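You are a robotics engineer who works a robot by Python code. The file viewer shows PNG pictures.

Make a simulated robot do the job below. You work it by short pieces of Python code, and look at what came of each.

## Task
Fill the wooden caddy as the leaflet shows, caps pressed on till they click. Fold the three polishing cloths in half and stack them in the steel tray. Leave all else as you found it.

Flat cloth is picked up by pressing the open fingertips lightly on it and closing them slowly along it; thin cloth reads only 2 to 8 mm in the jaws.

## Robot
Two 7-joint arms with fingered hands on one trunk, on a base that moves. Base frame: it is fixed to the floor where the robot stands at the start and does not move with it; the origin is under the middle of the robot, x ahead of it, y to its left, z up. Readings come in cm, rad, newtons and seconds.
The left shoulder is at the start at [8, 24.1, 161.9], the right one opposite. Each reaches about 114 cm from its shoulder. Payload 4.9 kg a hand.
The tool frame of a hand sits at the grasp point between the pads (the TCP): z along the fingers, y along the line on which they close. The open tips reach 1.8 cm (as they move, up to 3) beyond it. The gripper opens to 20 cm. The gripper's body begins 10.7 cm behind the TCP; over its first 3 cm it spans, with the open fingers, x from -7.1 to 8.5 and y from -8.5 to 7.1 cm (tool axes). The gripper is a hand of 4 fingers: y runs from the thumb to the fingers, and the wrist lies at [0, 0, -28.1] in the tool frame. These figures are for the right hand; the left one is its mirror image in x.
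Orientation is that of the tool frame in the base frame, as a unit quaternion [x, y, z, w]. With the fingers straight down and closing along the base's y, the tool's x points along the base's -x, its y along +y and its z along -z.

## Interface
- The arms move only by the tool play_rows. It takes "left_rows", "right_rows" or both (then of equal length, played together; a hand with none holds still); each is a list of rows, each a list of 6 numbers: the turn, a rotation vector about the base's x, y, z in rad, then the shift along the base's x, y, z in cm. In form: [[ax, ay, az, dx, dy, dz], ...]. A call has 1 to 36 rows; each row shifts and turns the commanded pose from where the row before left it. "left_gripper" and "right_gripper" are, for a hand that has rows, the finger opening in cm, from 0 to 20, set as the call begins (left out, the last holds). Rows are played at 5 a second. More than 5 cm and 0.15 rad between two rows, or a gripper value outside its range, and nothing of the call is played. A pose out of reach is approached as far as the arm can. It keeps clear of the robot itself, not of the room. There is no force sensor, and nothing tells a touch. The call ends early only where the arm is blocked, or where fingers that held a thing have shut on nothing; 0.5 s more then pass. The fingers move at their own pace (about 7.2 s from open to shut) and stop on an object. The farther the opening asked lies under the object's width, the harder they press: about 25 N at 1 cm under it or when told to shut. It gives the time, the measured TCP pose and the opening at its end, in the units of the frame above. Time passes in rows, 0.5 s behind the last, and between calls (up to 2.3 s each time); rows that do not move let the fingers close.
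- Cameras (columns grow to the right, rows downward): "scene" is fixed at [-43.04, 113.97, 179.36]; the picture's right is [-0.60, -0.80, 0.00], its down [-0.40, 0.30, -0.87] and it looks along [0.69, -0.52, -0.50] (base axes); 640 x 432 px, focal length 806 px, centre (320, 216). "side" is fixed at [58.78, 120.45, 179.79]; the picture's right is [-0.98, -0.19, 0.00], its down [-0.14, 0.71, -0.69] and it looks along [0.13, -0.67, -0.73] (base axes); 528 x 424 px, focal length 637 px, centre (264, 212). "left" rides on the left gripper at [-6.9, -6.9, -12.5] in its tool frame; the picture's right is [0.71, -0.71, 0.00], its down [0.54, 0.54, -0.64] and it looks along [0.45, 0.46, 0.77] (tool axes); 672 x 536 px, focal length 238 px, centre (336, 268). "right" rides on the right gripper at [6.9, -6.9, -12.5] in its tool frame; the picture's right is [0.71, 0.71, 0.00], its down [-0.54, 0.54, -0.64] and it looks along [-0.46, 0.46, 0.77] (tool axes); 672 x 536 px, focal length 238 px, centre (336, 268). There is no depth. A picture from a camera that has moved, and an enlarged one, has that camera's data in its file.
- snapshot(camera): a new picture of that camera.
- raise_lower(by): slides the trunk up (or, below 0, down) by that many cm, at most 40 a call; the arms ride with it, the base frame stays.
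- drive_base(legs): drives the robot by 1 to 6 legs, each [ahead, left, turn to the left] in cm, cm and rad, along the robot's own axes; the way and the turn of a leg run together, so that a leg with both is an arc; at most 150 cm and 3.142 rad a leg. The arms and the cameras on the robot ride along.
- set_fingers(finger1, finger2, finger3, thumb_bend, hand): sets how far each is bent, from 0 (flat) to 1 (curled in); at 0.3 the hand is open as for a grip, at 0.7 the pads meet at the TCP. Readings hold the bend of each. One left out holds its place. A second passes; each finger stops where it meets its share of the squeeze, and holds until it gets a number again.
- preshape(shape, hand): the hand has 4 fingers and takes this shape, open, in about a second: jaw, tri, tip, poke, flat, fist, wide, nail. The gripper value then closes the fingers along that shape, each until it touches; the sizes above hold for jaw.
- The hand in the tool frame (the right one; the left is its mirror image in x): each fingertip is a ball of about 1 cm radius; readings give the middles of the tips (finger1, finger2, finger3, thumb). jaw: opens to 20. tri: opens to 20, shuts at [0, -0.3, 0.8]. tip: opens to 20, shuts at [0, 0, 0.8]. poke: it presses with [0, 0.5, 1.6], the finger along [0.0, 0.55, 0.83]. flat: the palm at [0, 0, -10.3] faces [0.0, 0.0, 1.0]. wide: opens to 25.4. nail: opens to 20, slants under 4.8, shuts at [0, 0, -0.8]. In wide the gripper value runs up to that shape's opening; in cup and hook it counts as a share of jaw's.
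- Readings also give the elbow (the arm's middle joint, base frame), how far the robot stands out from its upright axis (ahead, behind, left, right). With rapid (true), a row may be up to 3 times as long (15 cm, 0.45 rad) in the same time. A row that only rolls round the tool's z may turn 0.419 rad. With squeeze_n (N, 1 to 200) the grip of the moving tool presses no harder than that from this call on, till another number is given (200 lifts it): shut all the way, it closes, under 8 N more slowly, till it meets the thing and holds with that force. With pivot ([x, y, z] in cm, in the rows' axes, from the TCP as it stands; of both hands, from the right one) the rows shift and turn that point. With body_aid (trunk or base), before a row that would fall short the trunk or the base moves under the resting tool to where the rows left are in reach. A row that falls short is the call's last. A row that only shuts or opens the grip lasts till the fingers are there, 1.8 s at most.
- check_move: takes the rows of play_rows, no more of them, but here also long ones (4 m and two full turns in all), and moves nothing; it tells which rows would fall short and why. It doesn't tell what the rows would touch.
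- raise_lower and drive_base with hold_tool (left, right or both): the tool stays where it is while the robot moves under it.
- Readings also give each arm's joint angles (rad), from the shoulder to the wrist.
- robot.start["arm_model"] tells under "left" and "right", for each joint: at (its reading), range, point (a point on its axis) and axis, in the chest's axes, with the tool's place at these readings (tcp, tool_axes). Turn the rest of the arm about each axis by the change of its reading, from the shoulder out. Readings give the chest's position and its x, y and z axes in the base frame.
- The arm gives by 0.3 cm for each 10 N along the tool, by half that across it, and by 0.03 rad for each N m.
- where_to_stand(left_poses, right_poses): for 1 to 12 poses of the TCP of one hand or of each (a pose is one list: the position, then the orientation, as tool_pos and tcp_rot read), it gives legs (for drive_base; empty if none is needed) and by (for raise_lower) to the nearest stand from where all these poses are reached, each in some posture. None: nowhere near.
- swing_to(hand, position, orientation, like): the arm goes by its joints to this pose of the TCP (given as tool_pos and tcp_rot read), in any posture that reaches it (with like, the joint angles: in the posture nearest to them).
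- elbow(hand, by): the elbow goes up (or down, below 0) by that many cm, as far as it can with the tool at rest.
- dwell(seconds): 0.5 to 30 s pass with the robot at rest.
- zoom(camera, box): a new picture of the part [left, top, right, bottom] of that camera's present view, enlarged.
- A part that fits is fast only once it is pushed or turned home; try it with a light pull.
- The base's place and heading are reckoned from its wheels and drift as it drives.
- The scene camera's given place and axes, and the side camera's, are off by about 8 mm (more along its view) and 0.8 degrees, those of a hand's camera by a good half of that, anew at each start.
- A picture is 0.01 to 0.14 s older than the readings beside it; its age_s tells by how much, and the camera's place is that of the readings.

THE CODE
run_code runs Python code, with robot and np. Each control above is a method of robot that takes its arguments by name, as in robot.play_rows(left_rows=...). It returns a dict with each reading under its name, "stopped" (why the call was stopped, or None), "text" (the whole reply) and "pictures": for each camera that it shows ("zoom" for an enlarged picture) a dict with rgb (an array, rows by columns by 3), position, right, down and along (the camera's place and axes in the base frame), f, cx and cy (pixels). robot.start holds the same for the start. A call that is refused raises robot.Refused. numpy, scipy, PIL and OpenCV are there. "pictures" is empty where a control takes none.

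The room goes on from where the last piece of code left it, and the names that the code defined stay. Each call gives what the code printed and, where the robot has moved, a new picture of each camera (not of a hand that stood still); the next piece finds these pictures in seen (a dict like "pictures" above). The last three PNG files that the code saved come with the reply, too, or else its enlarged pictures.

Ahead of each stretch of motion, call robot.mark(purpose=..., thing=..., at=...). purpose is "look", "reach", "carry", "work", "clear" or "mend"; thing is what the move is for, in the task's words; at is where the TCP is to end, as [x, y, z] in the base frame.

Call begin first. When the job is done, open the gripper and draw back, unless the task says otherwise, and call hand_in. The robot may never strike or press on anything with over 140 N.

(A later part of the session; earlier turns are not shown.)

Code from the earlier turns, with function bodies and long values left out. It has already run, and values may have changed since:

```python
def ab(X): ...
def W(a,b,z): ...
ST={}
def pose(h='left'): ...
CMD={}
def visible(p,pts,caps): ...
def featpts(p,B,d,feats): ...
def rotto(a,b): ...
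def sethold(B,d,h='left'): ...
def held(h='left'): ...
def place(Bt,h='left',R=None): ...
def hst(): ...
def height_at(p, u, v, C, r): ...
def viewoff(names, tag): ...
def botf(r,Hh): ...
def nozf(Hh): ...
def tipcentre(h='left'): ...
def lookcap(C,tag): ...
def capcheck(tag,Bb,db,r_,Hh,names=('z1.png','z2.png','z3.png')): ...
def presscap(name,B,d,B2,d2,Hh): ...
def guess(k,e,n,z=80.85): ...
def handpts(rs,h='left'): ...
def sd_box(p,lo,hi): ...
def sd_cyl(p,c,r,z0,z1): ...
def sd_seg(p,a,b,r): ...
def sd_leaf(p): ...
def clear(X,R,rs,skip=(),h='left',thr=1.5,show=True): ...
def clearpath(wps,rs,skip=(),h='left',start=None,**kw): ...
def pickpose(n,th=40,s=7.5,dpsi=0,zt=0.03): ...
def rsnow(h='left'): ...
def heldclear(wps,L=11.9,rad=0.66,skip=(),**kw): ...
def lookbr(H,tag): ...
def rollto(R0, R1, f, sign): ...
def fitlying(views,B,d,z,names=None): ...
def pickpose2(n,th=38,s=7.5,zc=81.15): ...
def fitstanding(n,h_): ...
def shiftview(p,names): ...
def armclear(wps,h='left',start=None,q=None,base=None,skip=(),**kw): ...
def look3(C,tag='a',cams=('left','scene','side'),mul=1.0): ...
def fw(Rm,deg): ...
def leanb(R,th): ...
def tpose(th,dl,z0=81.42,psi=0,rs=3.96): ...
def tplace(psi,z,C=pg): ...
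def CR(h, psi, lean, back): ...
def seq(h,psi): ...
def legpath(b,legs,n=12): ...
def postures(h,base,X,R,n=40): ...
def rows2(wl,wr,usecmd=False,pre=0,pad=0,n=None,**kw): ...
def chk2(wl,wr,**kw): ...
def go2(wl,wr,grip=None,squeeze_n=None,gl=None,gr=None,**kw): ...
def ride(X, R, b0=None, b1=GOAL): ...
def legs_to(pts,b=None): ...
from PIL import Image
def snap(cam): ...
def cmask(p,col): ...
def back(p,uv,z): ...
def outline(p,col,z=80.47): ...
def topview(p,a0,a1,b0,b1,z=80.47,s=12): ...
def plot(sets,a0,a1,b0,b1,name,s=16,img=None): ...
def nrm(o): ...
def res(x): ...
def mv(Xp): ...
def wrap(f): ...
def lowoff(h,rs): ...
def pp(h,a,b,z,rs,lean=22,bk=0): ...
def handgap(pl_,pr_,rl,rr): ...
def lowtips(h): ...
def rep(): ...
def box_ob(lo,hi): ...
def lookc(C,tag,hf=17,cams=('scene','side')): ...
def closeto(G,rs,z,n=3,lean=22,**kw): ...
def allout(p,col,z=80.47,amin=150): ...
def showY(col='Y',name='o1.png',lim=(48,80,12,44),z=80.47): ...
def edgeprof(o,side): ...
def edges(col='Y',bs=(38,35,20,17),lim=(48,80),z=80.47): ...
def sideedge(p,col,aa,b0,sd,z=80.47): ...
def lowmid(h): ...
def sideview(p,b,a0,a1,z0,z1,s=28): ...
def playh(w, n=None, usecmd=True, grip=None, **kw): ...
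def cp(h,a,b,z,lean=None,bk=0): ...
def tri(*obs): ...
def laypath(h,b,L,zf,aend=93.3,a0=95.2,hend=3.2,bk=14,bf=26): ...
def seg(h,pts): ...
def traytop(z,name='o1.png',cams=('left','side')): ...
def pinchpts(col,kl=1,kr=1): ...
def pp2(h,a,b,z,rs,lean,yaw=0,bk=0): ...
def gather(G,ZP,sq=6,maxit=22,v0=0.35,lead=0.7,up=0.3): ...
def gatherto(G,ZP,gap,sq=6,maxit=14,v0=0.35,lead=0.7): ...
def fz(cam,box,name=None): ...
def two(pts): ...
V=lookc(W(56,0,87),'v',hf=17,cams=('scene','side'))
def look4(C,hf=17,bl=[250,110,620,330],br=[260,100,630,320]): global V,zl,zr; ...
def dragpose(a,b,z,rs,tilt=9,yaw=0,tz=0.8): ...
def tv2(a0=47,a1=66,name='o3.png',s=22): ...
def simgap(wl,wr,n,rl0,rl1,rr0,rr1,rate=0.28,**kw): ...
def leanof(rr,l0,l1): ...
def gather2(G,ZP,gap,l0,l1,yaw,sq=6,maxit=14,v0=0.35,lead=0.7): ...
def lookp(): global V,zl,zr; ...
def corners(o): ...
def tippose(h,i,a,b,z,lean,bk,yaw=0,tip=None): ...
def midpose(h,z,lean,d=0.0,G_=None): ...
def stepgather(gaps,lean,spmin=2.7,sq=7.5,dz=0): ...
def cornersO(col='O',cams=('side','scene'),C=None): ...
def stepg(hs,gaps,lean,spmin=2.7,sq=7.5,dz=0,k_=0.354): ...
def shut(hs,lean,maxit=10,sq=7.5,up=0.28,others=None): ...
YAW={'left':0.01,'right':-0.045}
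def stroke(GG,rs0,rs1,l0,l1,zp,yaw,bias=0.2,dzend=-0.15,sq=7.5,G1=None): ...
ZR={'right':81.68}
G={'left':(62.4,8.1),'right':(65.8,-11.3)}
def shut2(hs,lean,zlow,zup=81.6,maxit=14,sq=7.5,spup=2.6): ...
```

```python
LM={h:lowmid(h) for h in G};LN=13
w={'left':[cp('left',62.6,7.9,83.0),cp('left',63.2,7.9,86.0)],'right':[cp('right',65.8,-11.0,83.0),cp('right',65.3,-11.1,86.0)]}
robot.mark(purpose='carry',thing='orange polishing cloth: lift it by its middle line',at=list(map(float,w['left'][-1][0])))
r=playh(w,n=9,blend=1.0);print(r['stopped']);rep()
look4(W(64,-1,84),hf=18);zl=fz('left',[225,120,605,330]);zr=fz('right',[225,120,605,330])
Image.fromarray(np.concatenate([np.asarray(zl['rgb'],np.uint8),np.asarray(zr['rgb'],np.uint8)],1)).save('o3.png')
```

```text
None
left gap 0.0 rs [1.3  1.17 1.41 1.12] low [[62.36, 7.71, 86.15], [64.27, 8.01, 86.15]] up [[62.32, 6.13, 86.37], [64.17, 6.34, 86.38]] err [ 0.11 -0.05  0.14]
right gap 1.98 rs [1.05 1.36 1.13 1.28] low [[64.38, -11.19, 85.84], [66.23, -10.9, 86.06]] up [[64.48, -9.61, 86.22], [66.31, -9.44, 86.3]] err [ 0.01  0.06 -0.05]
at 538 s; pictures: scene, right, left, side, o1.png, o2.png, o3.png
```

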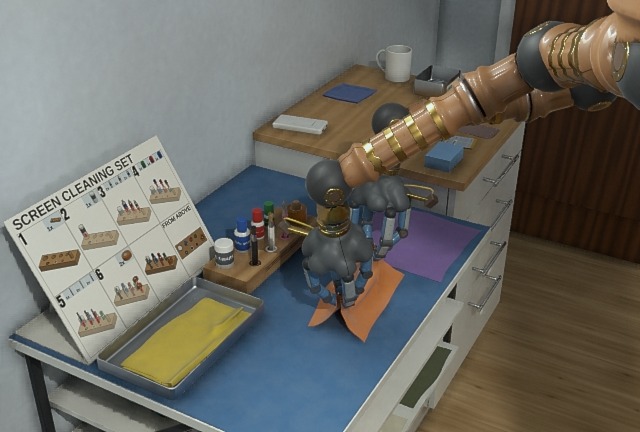

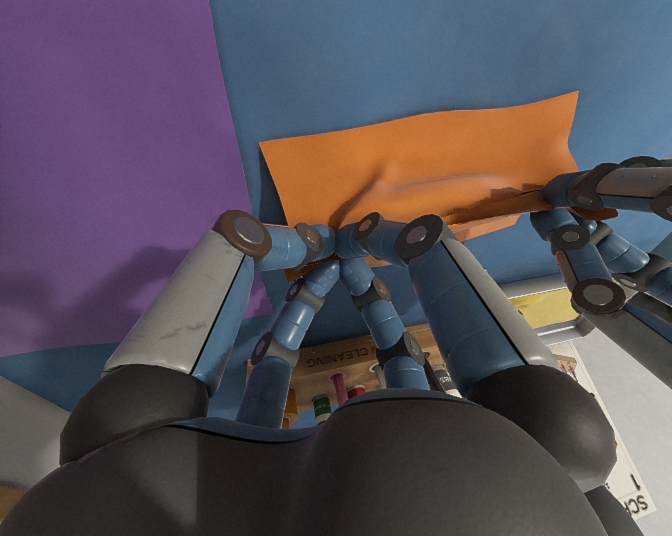

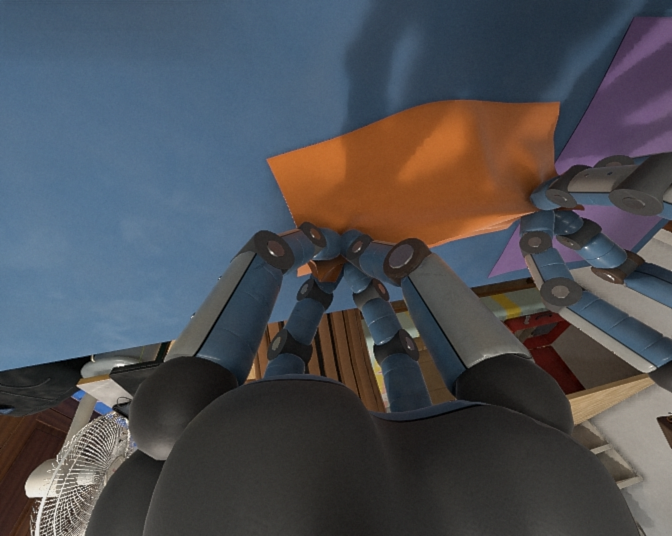

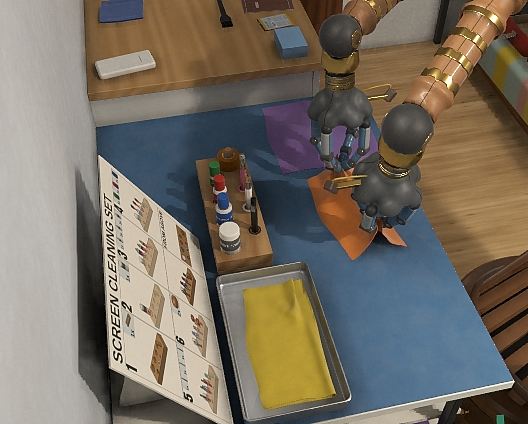

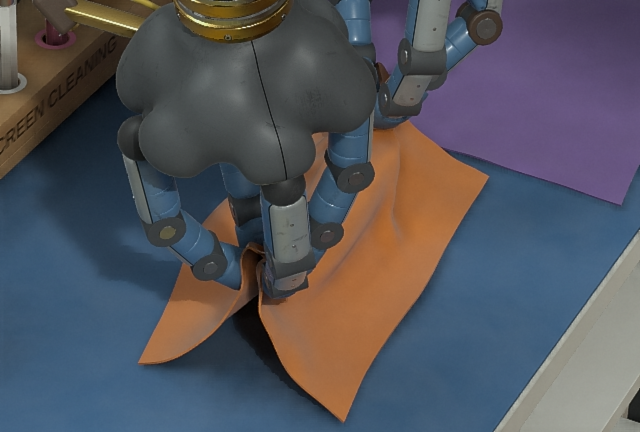

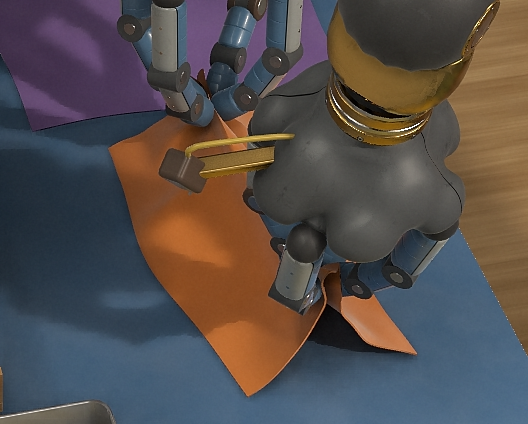

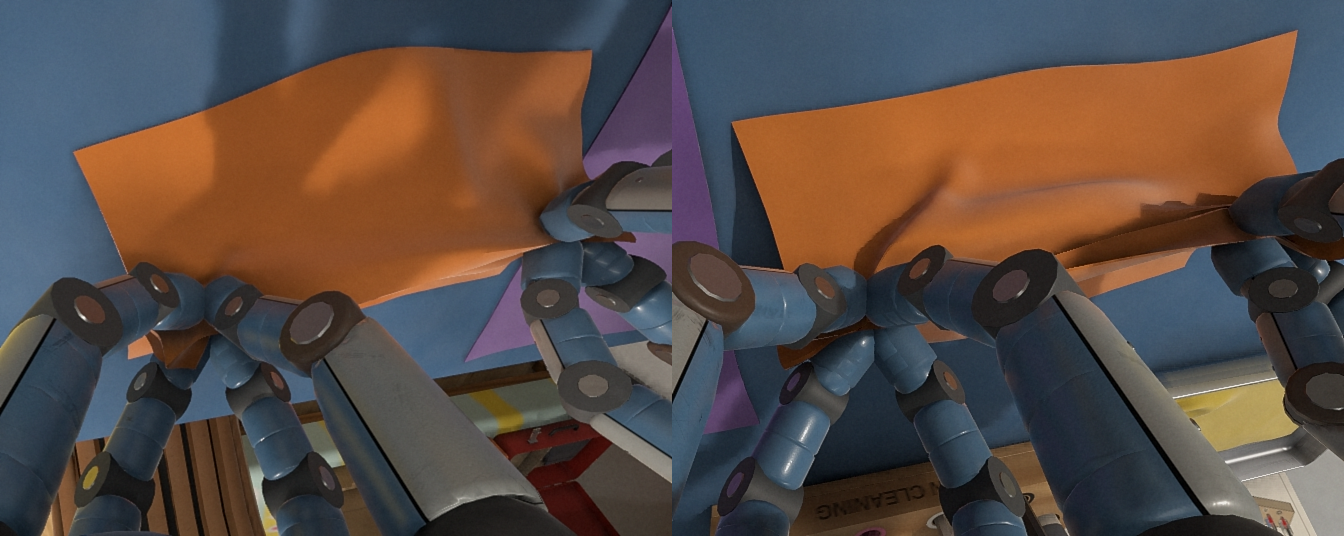

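```python
FL=tri((V[0],138,363),(V[1],248,397),(zl,74,152));NL=tri((V[0],344,421),(V[1],417,353),(zr,1297-672,31))
NR=tri((V[0],488,176),(zr,733-672,122));FR=tri((V[1],108,147),(zl,592,51))
PLm=lowtips('left')[0].mean(0);PRm=lowtips('right')[0].mean(0)
for n,c,p in(('FL',FL,PLm),('NL',NL,PLm),('FR',FR,PRm),('NR',NR,PRm)): print(n,np.linalg.norm(c-p).round(2),'a-z only',np.hypot(*(c-p)[[0,2]]).round(2),'db',(c-p)[1].round(2))
```

```text
[68.85 11.48 80.47] res [0.02, 0.02, 0.04]
[56.86 10.47 80.53] res [0.03, 0.04, 0.02]
[ 59.38 -14.27  80.54] res [0.03, 0.03]
[ 71.6  -13.38  80.19] res [0.06, 0.06]
FL 8.72 a-z only 7.93 db 3.62
NL 8.95 a-z only 8.56 db 2.62
FR 8.85 a-z only 8.53 db -2.34
NR 8.65 a-z only 8.03 db -3.22
at 538 s; pictures: none, as the robot has not moved
```

```python
LM={h:lowmid(h) for h in G};L=8.5
HB={'left':9.85,'right':-9.95}
def both(pts): return {h:[cp(h,a,b+HB[h],z,bk=k) for a,b,z,k in pts] for h in HB}
w=both([(64.3,-1.6,92.0,0),(65.5,4,94.2,2),(70,22,94.3,8),(74,26.5,94.3,12)])
for h in w: clearpath(w[h],[1.3]*4,h=h,v=2.2);armclear(w[h],h=h,v=2.2)
chk2(w['left'],w['right'],v=2.2)
robot.mark(purpose='carry',thing='orange polishing cloth, folded, to the steel tray',at=list(map(float,w['left'][-1][0])))
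r=playh(w,v=2.2,blend=3.0);print(r['stopped']);rep()
look4(W(74,26,88),hf=18);zl=fz('left',[225,120,605,330]);zr=fz('right',[225,120,605,330])
Image.fromarray(np.concatenate([np.asarray(zl['rgb'],np.uint8),np.asarray(zr['rgb'],np.uint8)],1)).save('o3.png')
```

```text
clearance 19 rows {}
19 rows; min [-1.19  1.26  1.95  1.55 -1.1  -1.36  1.19] max [-0.75  1.37  2.14  1.74 -0.92 -1.16  1.67] end [-0.75  1.26  1.95  1.65 -0.92 -1.35  1.19] err 0.00 elbow [ 38.09  27.82 136.91] forearm {}
clearance 19 rows {}
19 rows; min [ 0.49  0.82 -1.79  1.56  0.78 -1.44 -0.13] max [ 1.18  0.86 -1.52  1.82  1.01 -1.3   0.29] end [ 0.49  0.86 -1.52  1.56  0.78 -1.3   0.29] err 0.00 elbow [ 52.    -3.83 123.  ] forearm {}
19 rows: every row is in reach
left fingertips at the last pose, as now bent (base frame): [[54.1, 63.4, 94.5], [52.6, 62.3, 94.0], [53.1, 60.9, 94.3], [54.7, 61.8, 94.6]]
right fingertips at the last pose, as now bent (base frame): [[59.8, 45.6, 94.4], [61.4, 46.4, 94.8], [62.0, 45.1, 94.6], [60.4, 44.1, 94.1]]
None
left gap 0.0 rs [1.3  1.17 1.41 1.12] low [[73.19, 36.01, 94.21], [75.07, 36.31, 94.6]] up [[73.1, 34.44, 94.43], [74.91, 34.64, 94.82]] err [ 0.13 -0.19  0.11]
right gap 1.98 rs [1.05 1.36 1.09 1.28] low [[73.06, 16.73, 93.94], [74.84, 17.13, 94.58]] up [[73.08, 18.31, 94.34], [74.85, 18.48, 94.79]] err [-0.06  0.32 -0.06]
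at 543 s; pictures: scene, right, left, side, o1.png, o2.png, o3.png
```

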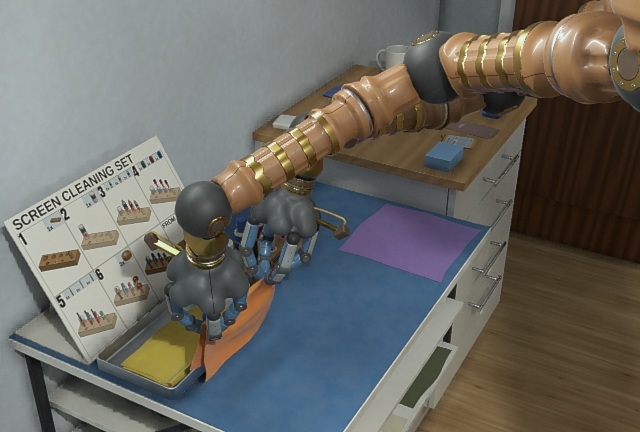

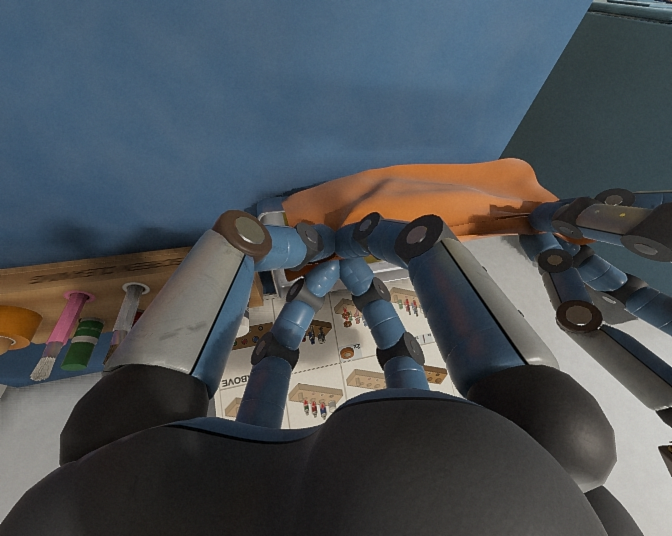

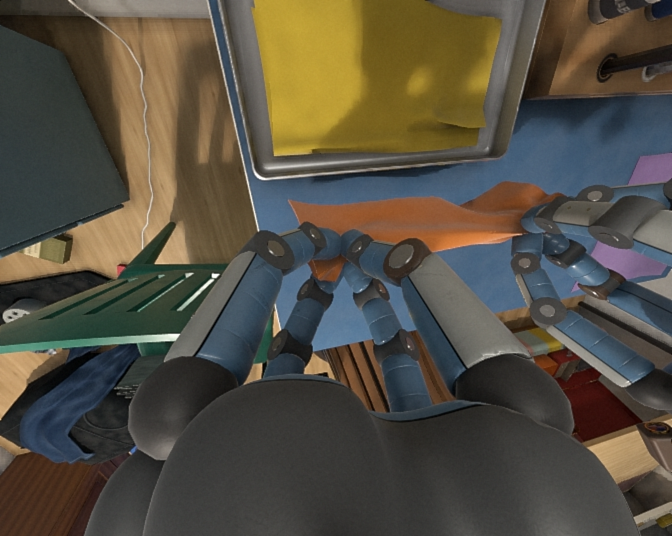

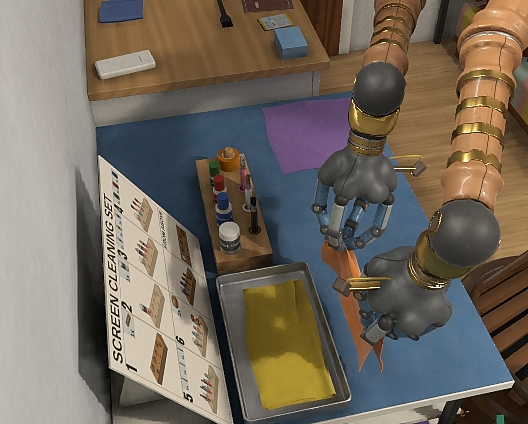

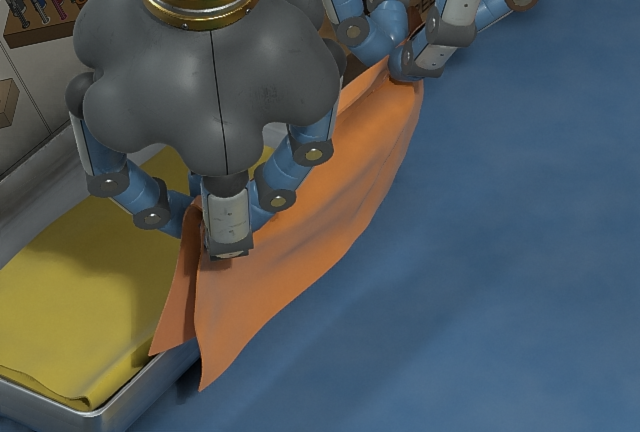

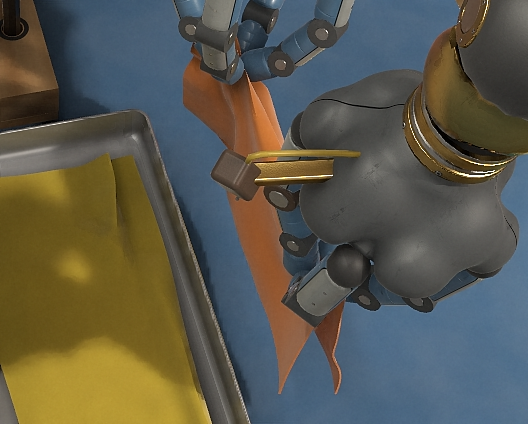

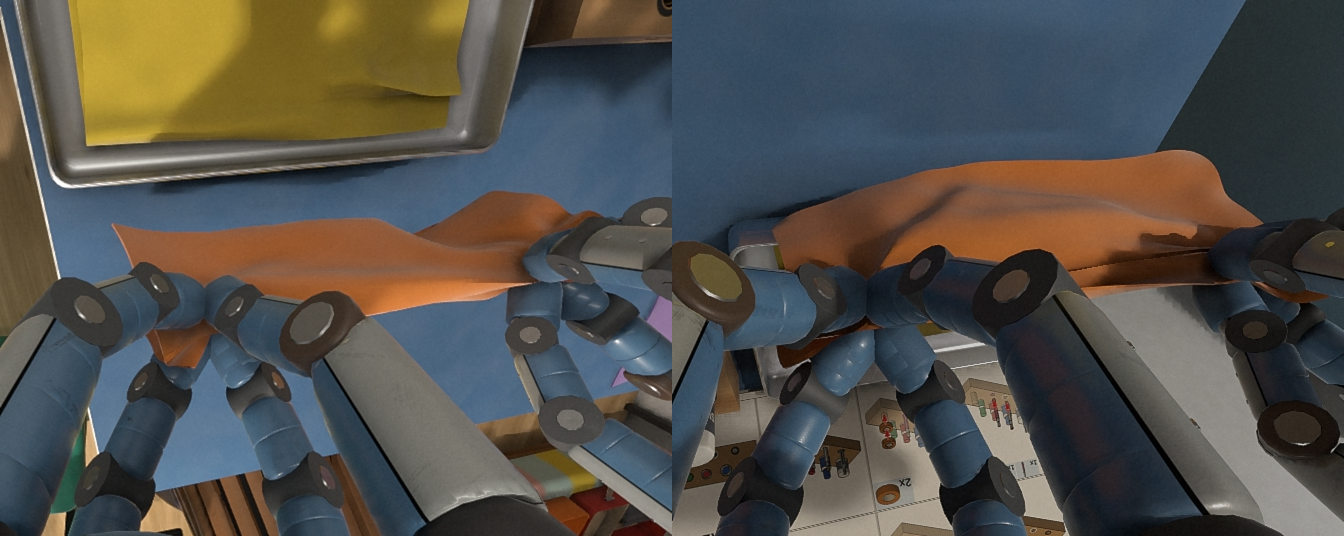

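```python
FL=tri((V[0],149,356),(V[1],279,394),(zl,112,224));NL=tri((V[0],200,392),(V[1],337,394))
print('far edge right');tri((V[1],184,107),(zl,492,192));print('far edge mid');tri((V[1],233,150),(zl,415,233))
print('near edge mid');tri((V[0],345,255),(zr,965-672,163))
q=fz('side',[300,225,388,296],'o1.png');zr2=fz('right',[255,170,367,259],'o2.png');zl2=fz('left',[470,150,600,254],'o3.png')
```

```text
[76.86 38.52 86.24] res [0.02, 0.04, 0.04]
[73.14 39.06 85.76] res [0.02, 0.02]
far edge right
[76.68 15.55 87.56] res [0.04, 0.04]
far edge mid
[73.54 17.74 84.26] res [0.11, 0.11]
near edge mid
[73.17 25.05 85.04] res [0.02, 0.02]
at 543 s; pictures: o1.png, o2.png, o3.png
```

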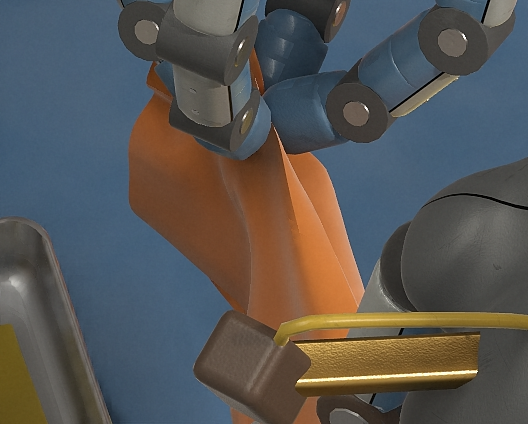

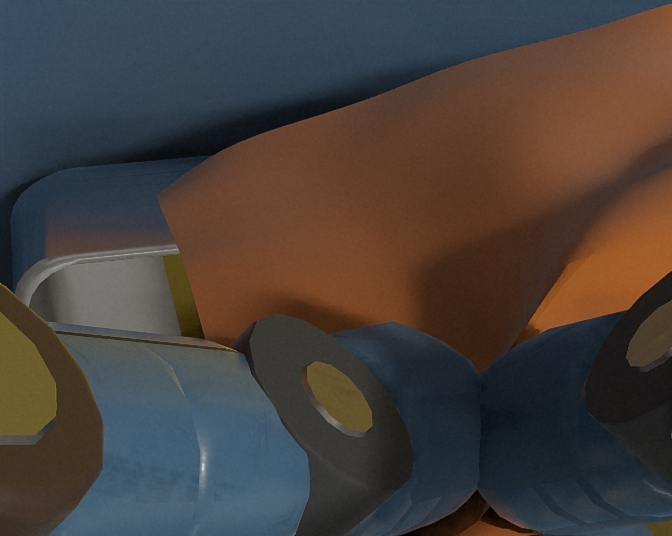

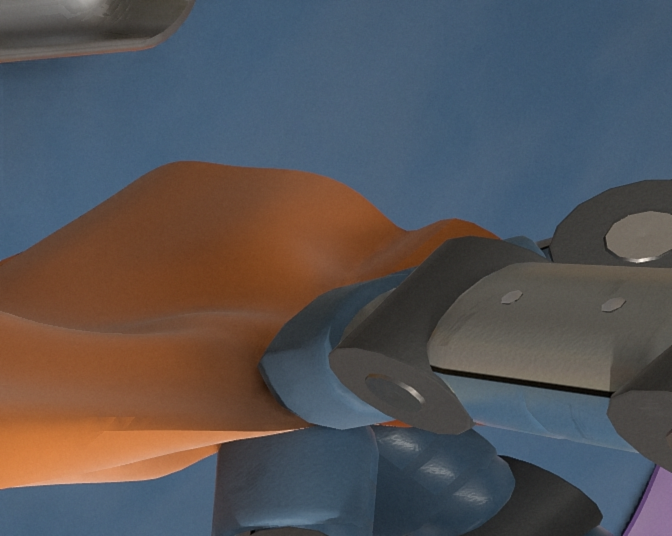

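```python
HB={'left':9.75,'right':-9.85}
w=both([(80,26.55,94.7,17),(89,26.55,94.6,24),(94.4,26.55,93.6,26),(95.1,26.55,90.4,26),(93.2,26.55,88.8,26),(90.2,26.55,86.6,22),(87.4,26.55,85.0,17),(86.2,26.55,84.3,14)])
for h in w: clearpath(w[h],[1.3]*4,h=h,v=1.6,blend=1.5);armclear(w[h],h=h,v=1.6,blend=1.5)
chk2(w['left'],w['right'],v=1.6,blend=1.5)
```

```text
clearance 24 rows {'tray': (1.83, 3, 23)}
24 rows; min [-0.74  1.12  1.86  0.97 -0.95 -1.34  1.19] max [-0.45  1.26  1.95  1.63 -0.81 -0.98  1.44] end [-0.48  1.12  1.88  1.01 -0.95 -1.08  1.44] err 0.00 elbow [ 36.6   39.5  131.81] forearm {}
clearance 24 rows {'tray': (1.82, 3, 23)}
24 rows; min [ 0.15  0.86 -1.51  0.85  0.74 -1.29 -0.02] max [ 0.48  0.99 -1.37  1.54  0.92 -0.83  0.28] end [ 0.18  0.9  -1.38  0.89  0.92 -0.96 -0.02] err 0.00 elbow [ 51.01   6.73 125.07] forearm {}
24 rows: every row is in reach
left fingertips at the last pose, as now bent (base frame): [[65.3, 68.3, 84.5], [63.7, 67.3, 84.0], [64.2, 65.9, 84.2], [65.8, 66.7, 84.7]]
right fingertips at the last pose, as now bent (base frame): [[71.1, 50.4, 84.4], [72.7, 51.2, 84.9], [73.2, 50.0, 84.7], [71.7, 48.9, 84.0]]
at 543 s; pictures: scene, side
```

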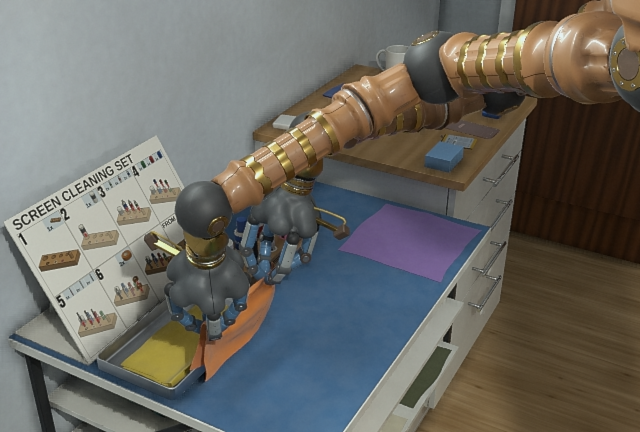

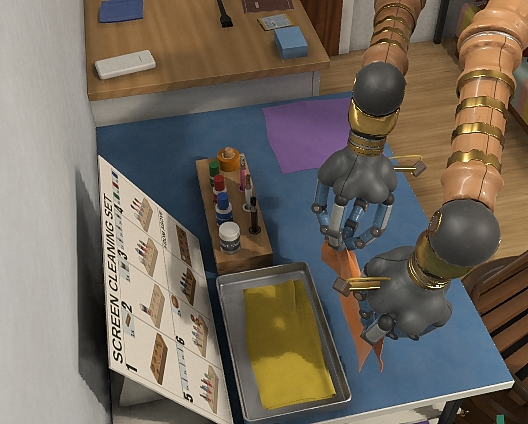

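```python
import inspect
print(HB, LM)
print({h:len(w[h]) for h in w})
rep()
```

```text
{'left': 9.75, 'right': -9.85} {'left': array([-0.52,  0.57,  0.83]), 'right': array([-0.56, -0.51,  0.36])}
{'left': 8, 'right': 8}
left gap 0.0 rs [1.3  1.17 1.41 1.12] low [[73.19, 36.01, 94.21], [75.07, 36.31, 94.6]] up [[73.1, 34.44, 94.43], [74.91, 34.64, 94.82]] err [ 0.13 -0.19  0.11]
right gap 1.98 rs [1.05 1.36 1.09 1.28] low [[73.06, 16.73, 93.94], [74.84, 17.13, 94.58]] up [[73.08, 18.31, 94.34], [74.85, 18.48, 94.79]] err [-0.06  0.32 -0.06]
at 543 s; pictures: none, as the robot has not moved
```

```python
print([ (ab(X+R@LM['left']).round(1).tolist()) for X,R in w['left']])
robot.mark(purpose='carry',thing='orange polishing cloth',at=list(map(float,w['left'][-1][0])))
r=playh(w,v=1.6,blend=1.5);print(r['stopped']);rep()
traytop(81.3)
```

```text
[[80.0, 36.3, 94.7], [89.0, 36.3, 94.6], [94.4, 36.3, 93.6], [95.1, 36.3, 90.4], [93.2, 36.3, 88.8], [90.2, 36.3, 86.6], [87.4, 36.3, 85.0], [86.2, 36.3, 84.3]]
None
left gap 0.0 rs [1.29 1.17 1.41 1.12] low [[85.46, 36.09, 84.11], [87.4, 36.28, 84.59]] up [[85.37, 34.51, 84.32], [87.16, 34.72, 84.78]] err [ 0.18 -0.07  0.04]
right gap 1.98 rs [1.05 1.36 1.09 1.28] low [[85.37, 16.87, 83.89], [87.13, 17.27, 84.6]] up [[85.38, 18.44, 84.29], [87.13, 18.61, 84.81]] err [ 0.04  0.3  -0.07]
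at 548 s; pictures: scene, right, left, side, o1.png
```

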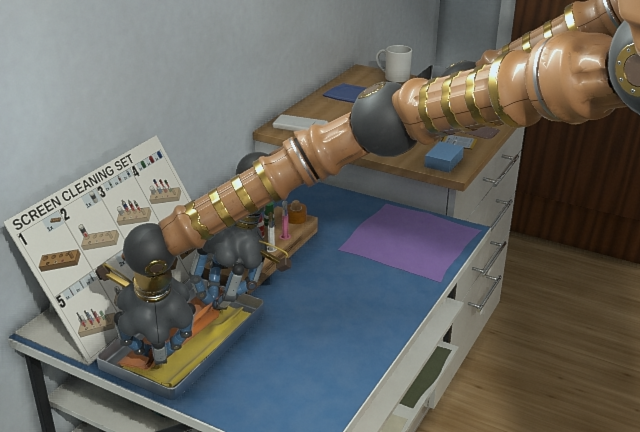

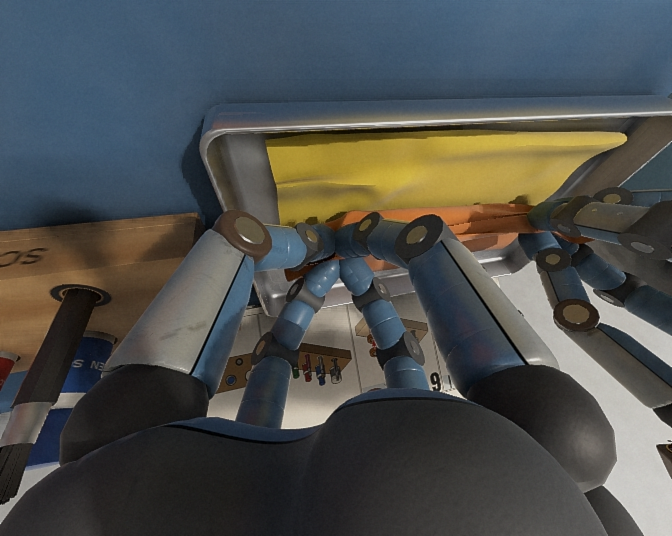

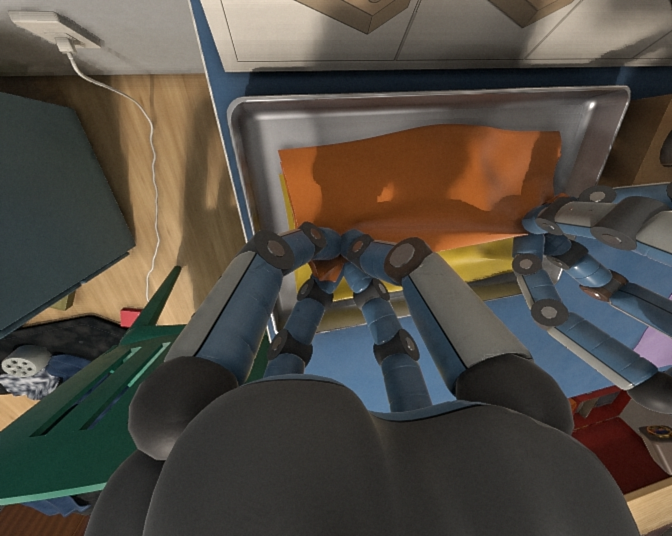

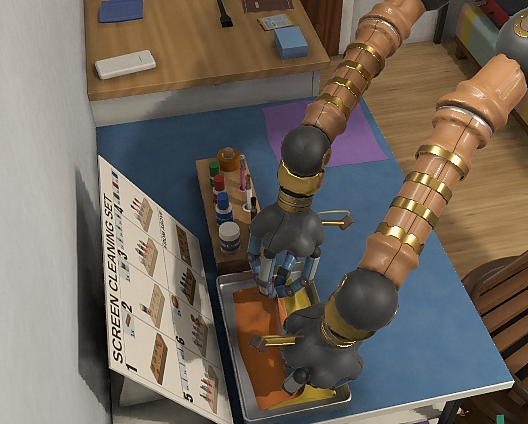

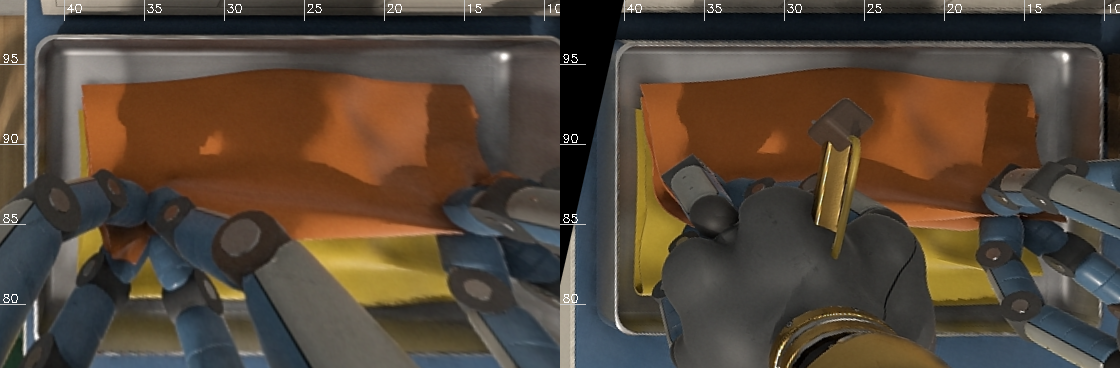

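```python
fz('left',[260,100,420,230],'o1.png');fz('left',[460,100,620,230],'o2.png');fz('side',[215,270,345,420],'o3.png')
```

```text
at 548 s; pictures: o1.png, o2.png, o3.png
```

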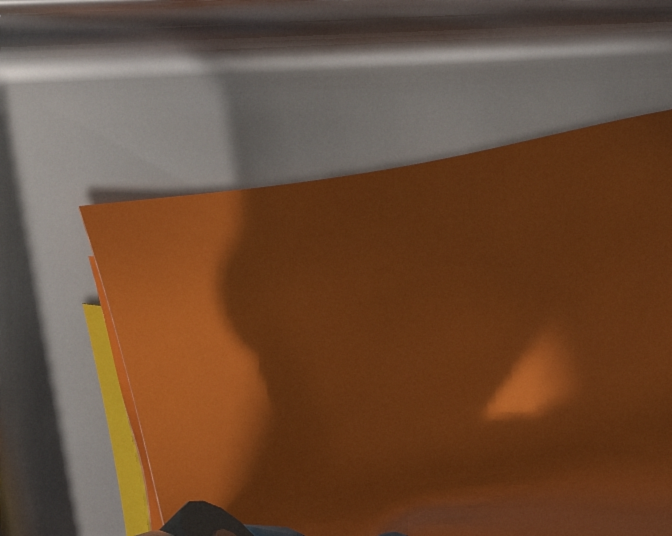

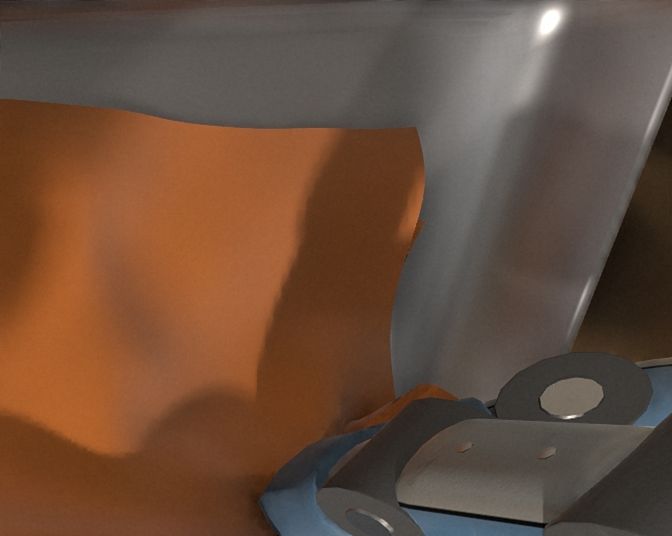

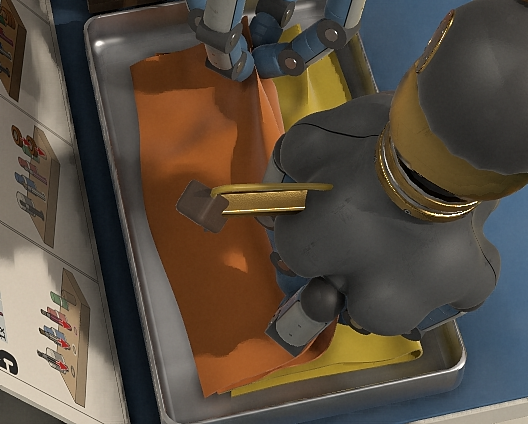

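```python
fz('right',[260,200,380,296],'o1.png');fz('side',[225,275,295,331],'o2.png');fz('side',[245,375,305,423],'o3.png')
```

```text
at 548 s; pictures: o1.png, o2.png, o3.png
```

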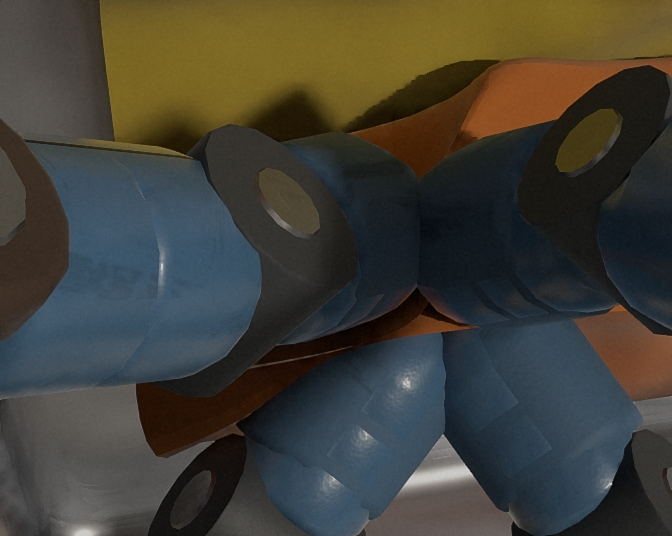

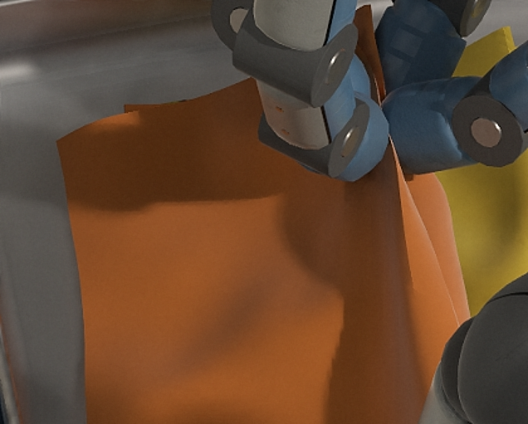

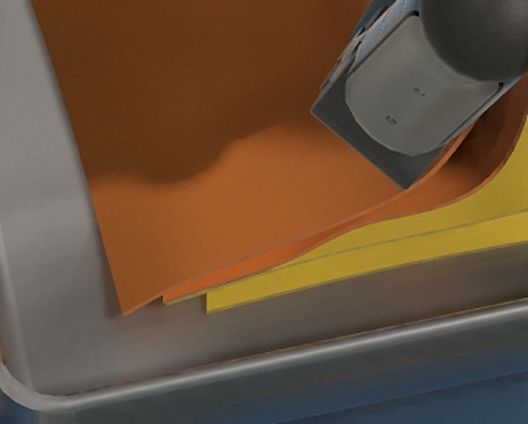

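```python
w={'left':[cp('left',84.9,36.3,83.5,bk=10)],'right':[cp('right',84.5,16.7,83.5,bk=10)]}
for h in w:
    clearpath(w[h],[1.3]*4,h=h,start=CMD[h])
    for a,z,k,rs in[(84.5,83.5,10,2.6),(82.4,83.2,10,2.6),(82.4,83.2,0,2.6),(81.6,84.5,0,2.6),(81.6,84.5,10,2.6),(80.5,86,10,2.6)]:
        X,R=cp(h,a,26.55+HB[h],z,bk=k);print(h,a,z,k,clear(X,R,[rs]*4,(),h,2.0,False))
```

```text
clearance 1 rows {'tray': (1.48, 3, 0)}
left 84.5 83.5 10 {'table': (1.66, 0), 'tray': (0.68, 3)}
left 82.4 83.2 10 {'table': (1.36, 0), 'tray': (-0.34, 0)}
left 82.4 83.2 0 {'table': (1.67, 0), 'tray': (0.11, 0)}
left 81.6 84.5 0 {'tray': (0.34, 0)}
left 81.6 84.5 10 {'tray': (0.14, 0)}
left 80.5 86 10 {'tray': (1.18, 0)}
clearance 1 rows {'tray': (1.55, 1, 0), 'table': (1.56, 0, 0)}
right 84.5 83.5 10 {'table': (1.2, 0), 'tray': (0.74, 3)}
right 82.4 83.2 10 {'table': (0.9, 0), 'tray': (-0.74, 1)}
right 82.4 83.2 0 {'table': (1.21, 0), 'tray': (-0.26, 0)}
right 81.6 84.5 0 {'tray': (-0.02, 0)}
right 81.6 84.5 10 {'tray': (-0.2, 0)}
right 80.5 86 10 {'tray': (0.72, 0)}
at 548 s; pictures: none, as the robot has not moved
```

```python
robot.mark(purpose='carry',thing='orange polishing cloth',at=list(map(float,w['left'][-1][0])))
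r=playh(w,n=3);print(r['stopped']);rep()
fz('side',[225,275,295,331],'o2.png');fz('side',[245,375,305,423],'o3.png');traytop(81.3)
```

```text
None
left gap 0.0 rs [1.29 1.17 1.41 1.12] low [[84.08, 36.06, 83.33], [86.05, 36.25, 83.66]] up [[84.0, 34.49, 83.54], [85.82, 34.69, 83.88]] err [ 0.12 -0.09 -0.01]
right gap 1.98 rs [1.05 1.36 1.09 1.28] low [[83.64, 16.88, 83.21], [85.43, 17.28, 83.8]] up [[83.67, 18.45, 83.61], [85.45, 18.63, 84.01]] err [ 0.02  0.32 -0.01]
at 549 s; pictures: scene, right, left, side, o2.png, o3.png, o1.png
```

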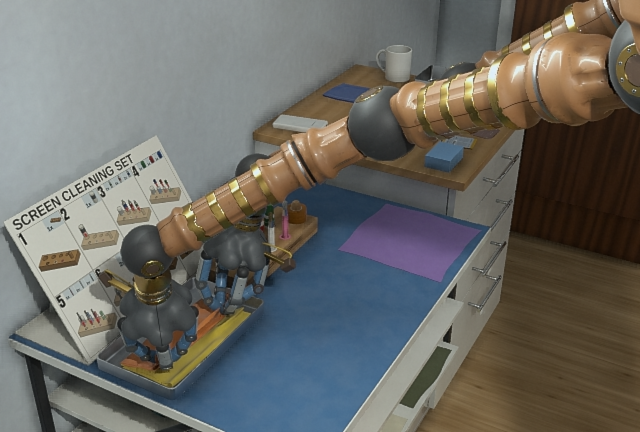

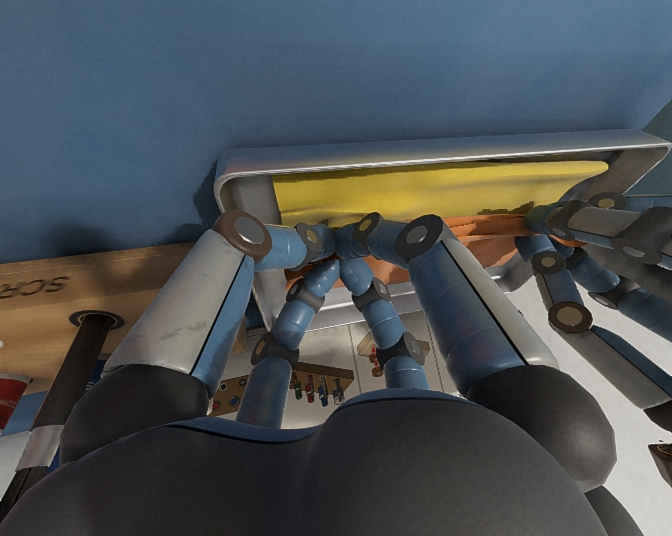

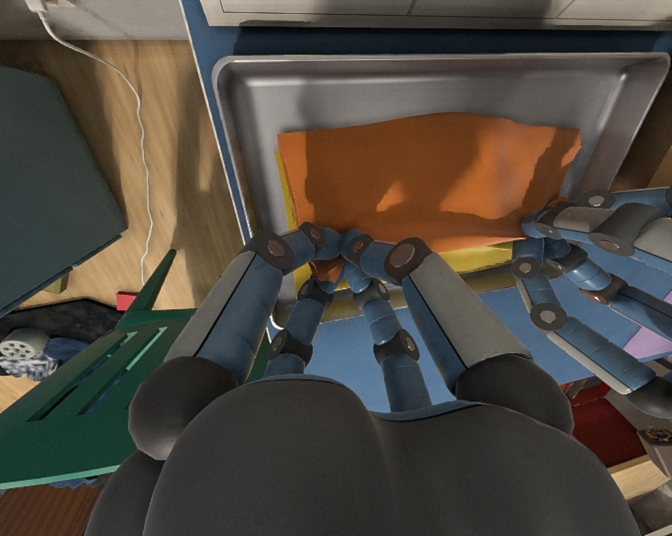

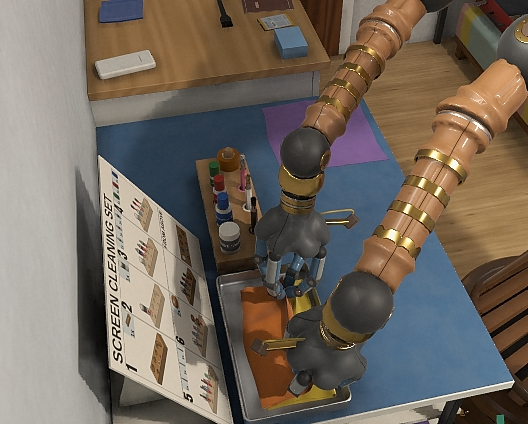

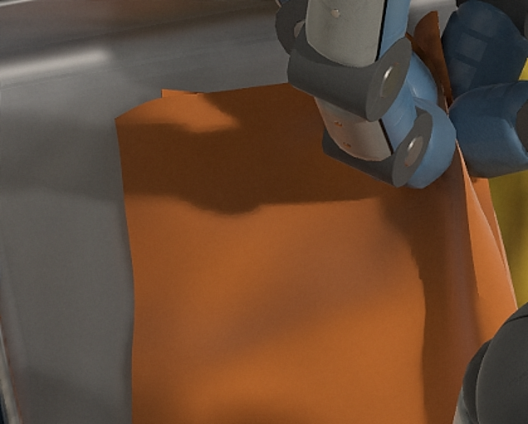

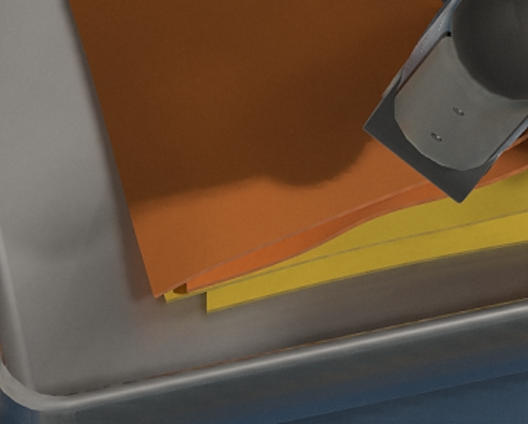

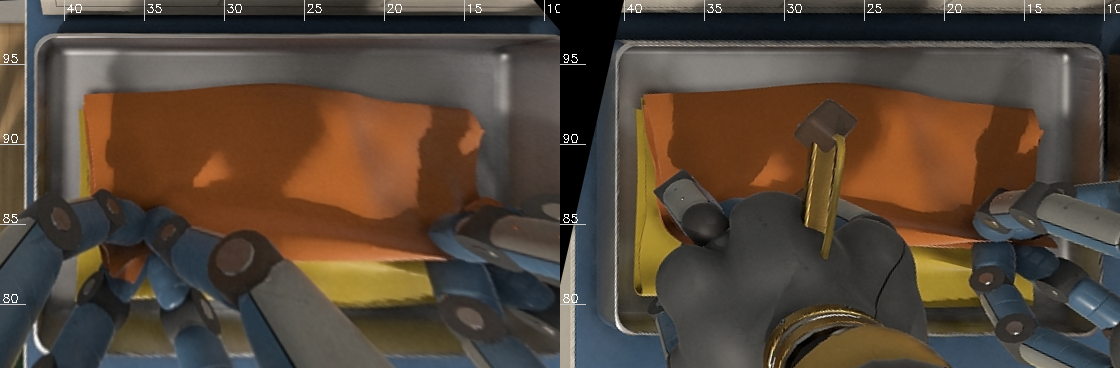

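```python
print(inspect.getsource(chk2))
pts=[(83.2,83.6,0),(82.0,84.2,-6),(80.9,85.3,-8),(79.5,87,-6),(77.5,91,0)]
w={h:[cp(h,a,26.55+HB[h],z,bk=k) for a,z,k in pts] for h in HB}
for h in w:
    clearpath(w[h],[2.6]*4,h=h,start=CMD[h],v=1.0)
print(chk2(w))
```

```text
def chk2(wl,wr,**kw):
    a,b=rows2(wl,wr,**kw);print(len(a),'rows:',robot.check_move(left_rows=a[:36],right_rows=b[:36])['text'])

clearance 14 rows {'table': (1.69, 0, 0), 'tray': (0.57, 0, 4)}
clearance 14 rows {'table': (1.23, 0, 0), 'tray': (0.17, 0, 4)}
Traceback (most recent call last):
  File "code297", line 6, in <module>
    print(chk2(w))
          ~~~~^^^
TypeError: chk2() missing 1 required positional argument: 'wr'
at 549 s; pictures: none, as the robot has not moved
```

```python
pts=[(83.2,83.6,0),(82.0,84.2,-6),(80.9,85.3,-8),(79.5,87,-6),(77.5,91,0)]
w={h:[cp(h,a,26.55+HB[h],z+(0.25 if h=='right' else 0),bk=k) for a,z,k in pts] for h in HB}
for h in w:
    clearpath(w[h],[2.6]*4,h=h,start=CMD[h],v=1.0)
chk2(w['left'],w['right'],v=1.0)
```

```text
clearance 14 rows {'table': (1.69, 0, 0), 'tray': (0.57, 0, 4)}
clearance 14 rows {'table': (1.24, 0, 0), 'tray': (0.34, 0, 4)}
14 rows: every row is in reach
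left fingertips at the last pose, as now bent (base frame): [[57.4, 64.7, 91.1], [55.7, 63.7, 91.1], [56.3, 62.3, 91.3], [57.9, 63.2, 91.3]]
right fingertips at the last pose, as now bent (base frame): [[63.1, 46.9, 91.5], [64.7, 47.8, 91.5], [65.2, 46.5, 91.3], [63.7, 45.4, 91.2]]
at 549 s; pictures: scene, side
```

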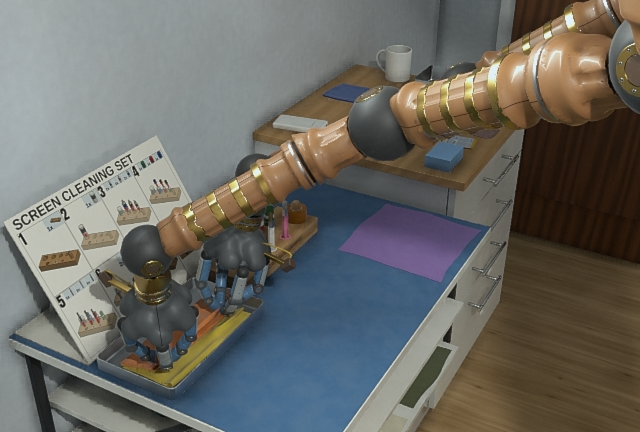

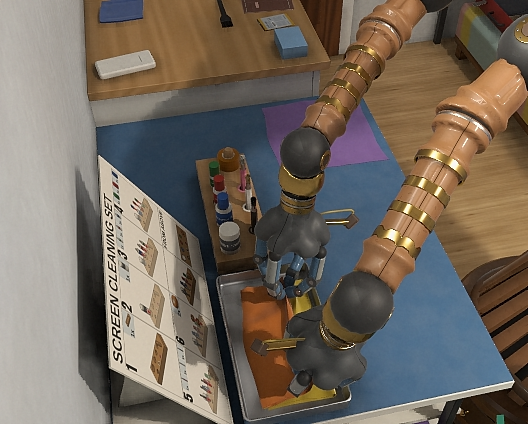

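```python
robot.mark(purpose='clear',thing='orange polishing cloth',at=list(map(float,w['left'][-1][0])))
r=playh(w,v=1.0,grip=3.2,pre=5,squeeze_n=7.5);print(r['stopped']);rep()
traytop(81.5)
```

```text
None
left gap 3.19 rs [2.63 2.57 2.58 2.56] low [[75.83, 37.39, 90.88], [79.48, 37.38, 90.82]] up [[75.76, 33.82, 91.63], [79.4, 33.79, 91.66]] err [0.08 0.02 0.06]
right gap 3.15 rs [2.6  2.58 2.59 2.6 ] low [[75.66, 15.83, 90.53], [79.33, 15.85, 90.5]] up [[75.62, 19.41, 91.19], [79.29, 19.45, 91.31]] err [ 0.03  0.1  -0.09]
at 554 s; pictures: scene, right, left, side, o1.png
```

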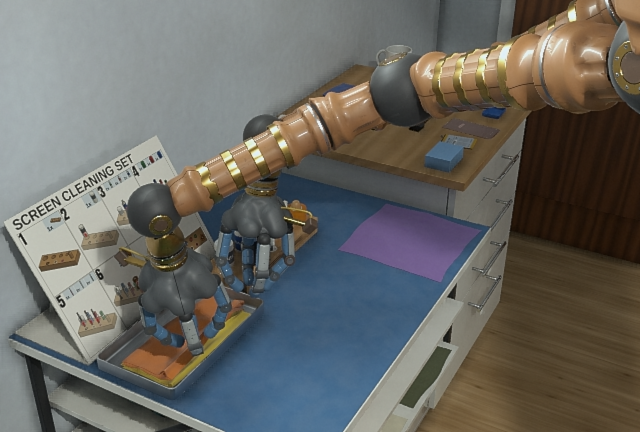

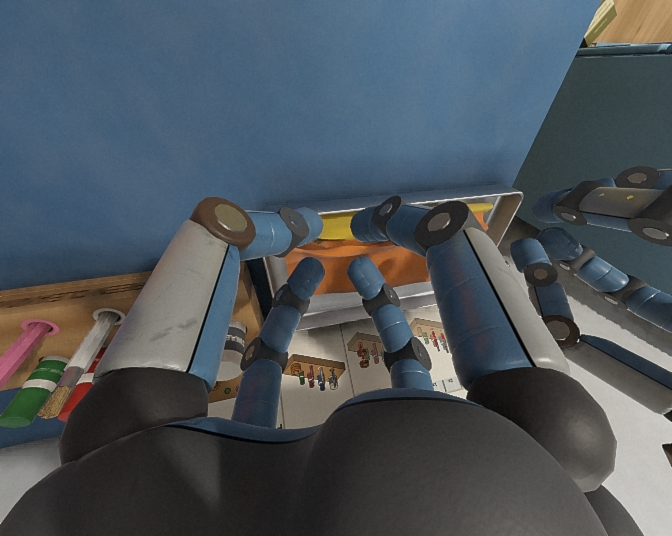

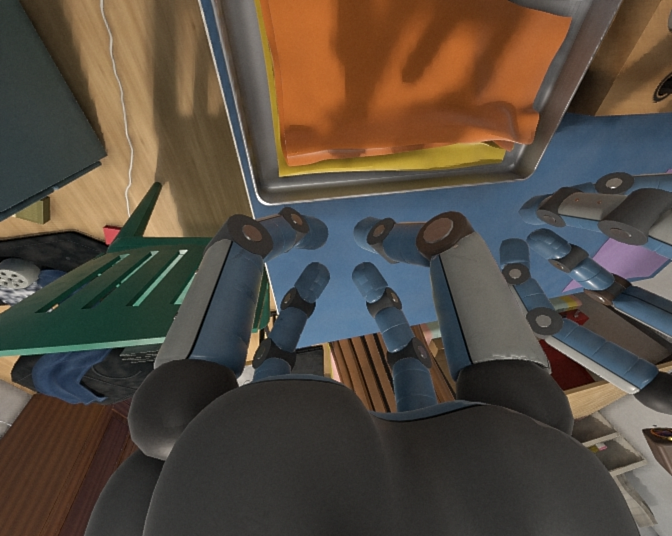

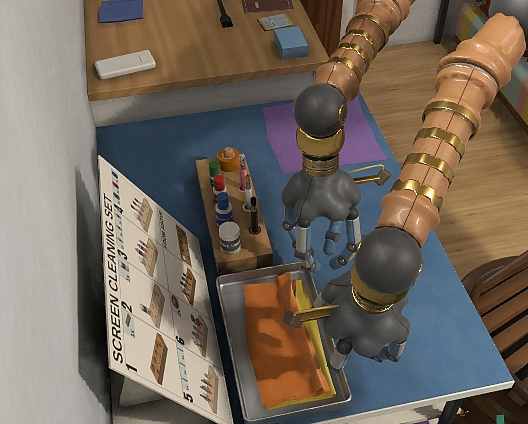

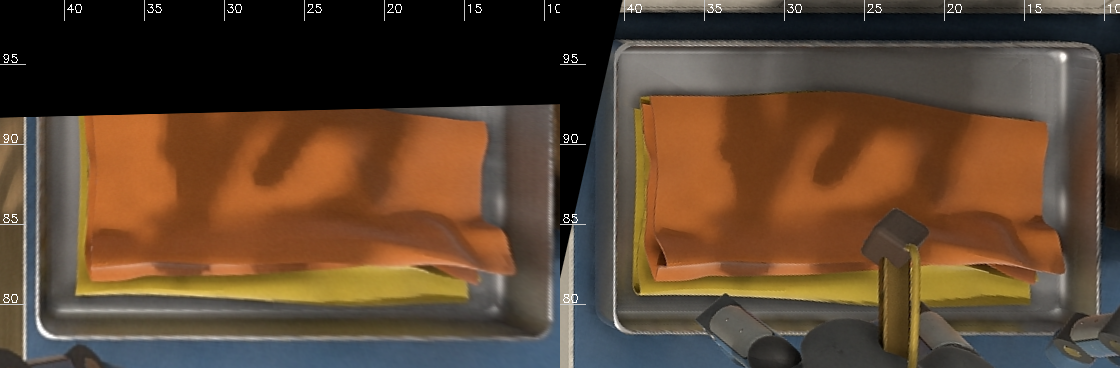

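```python
fz('left',[420,40,590,176],'o1.png');fz('left',[250,80,400,200],'o2.png');fz('side',[235,260,335,340],'o3.png')
```

```text
at 554 s; pictures: o1.png, o2.png, o3.png
```

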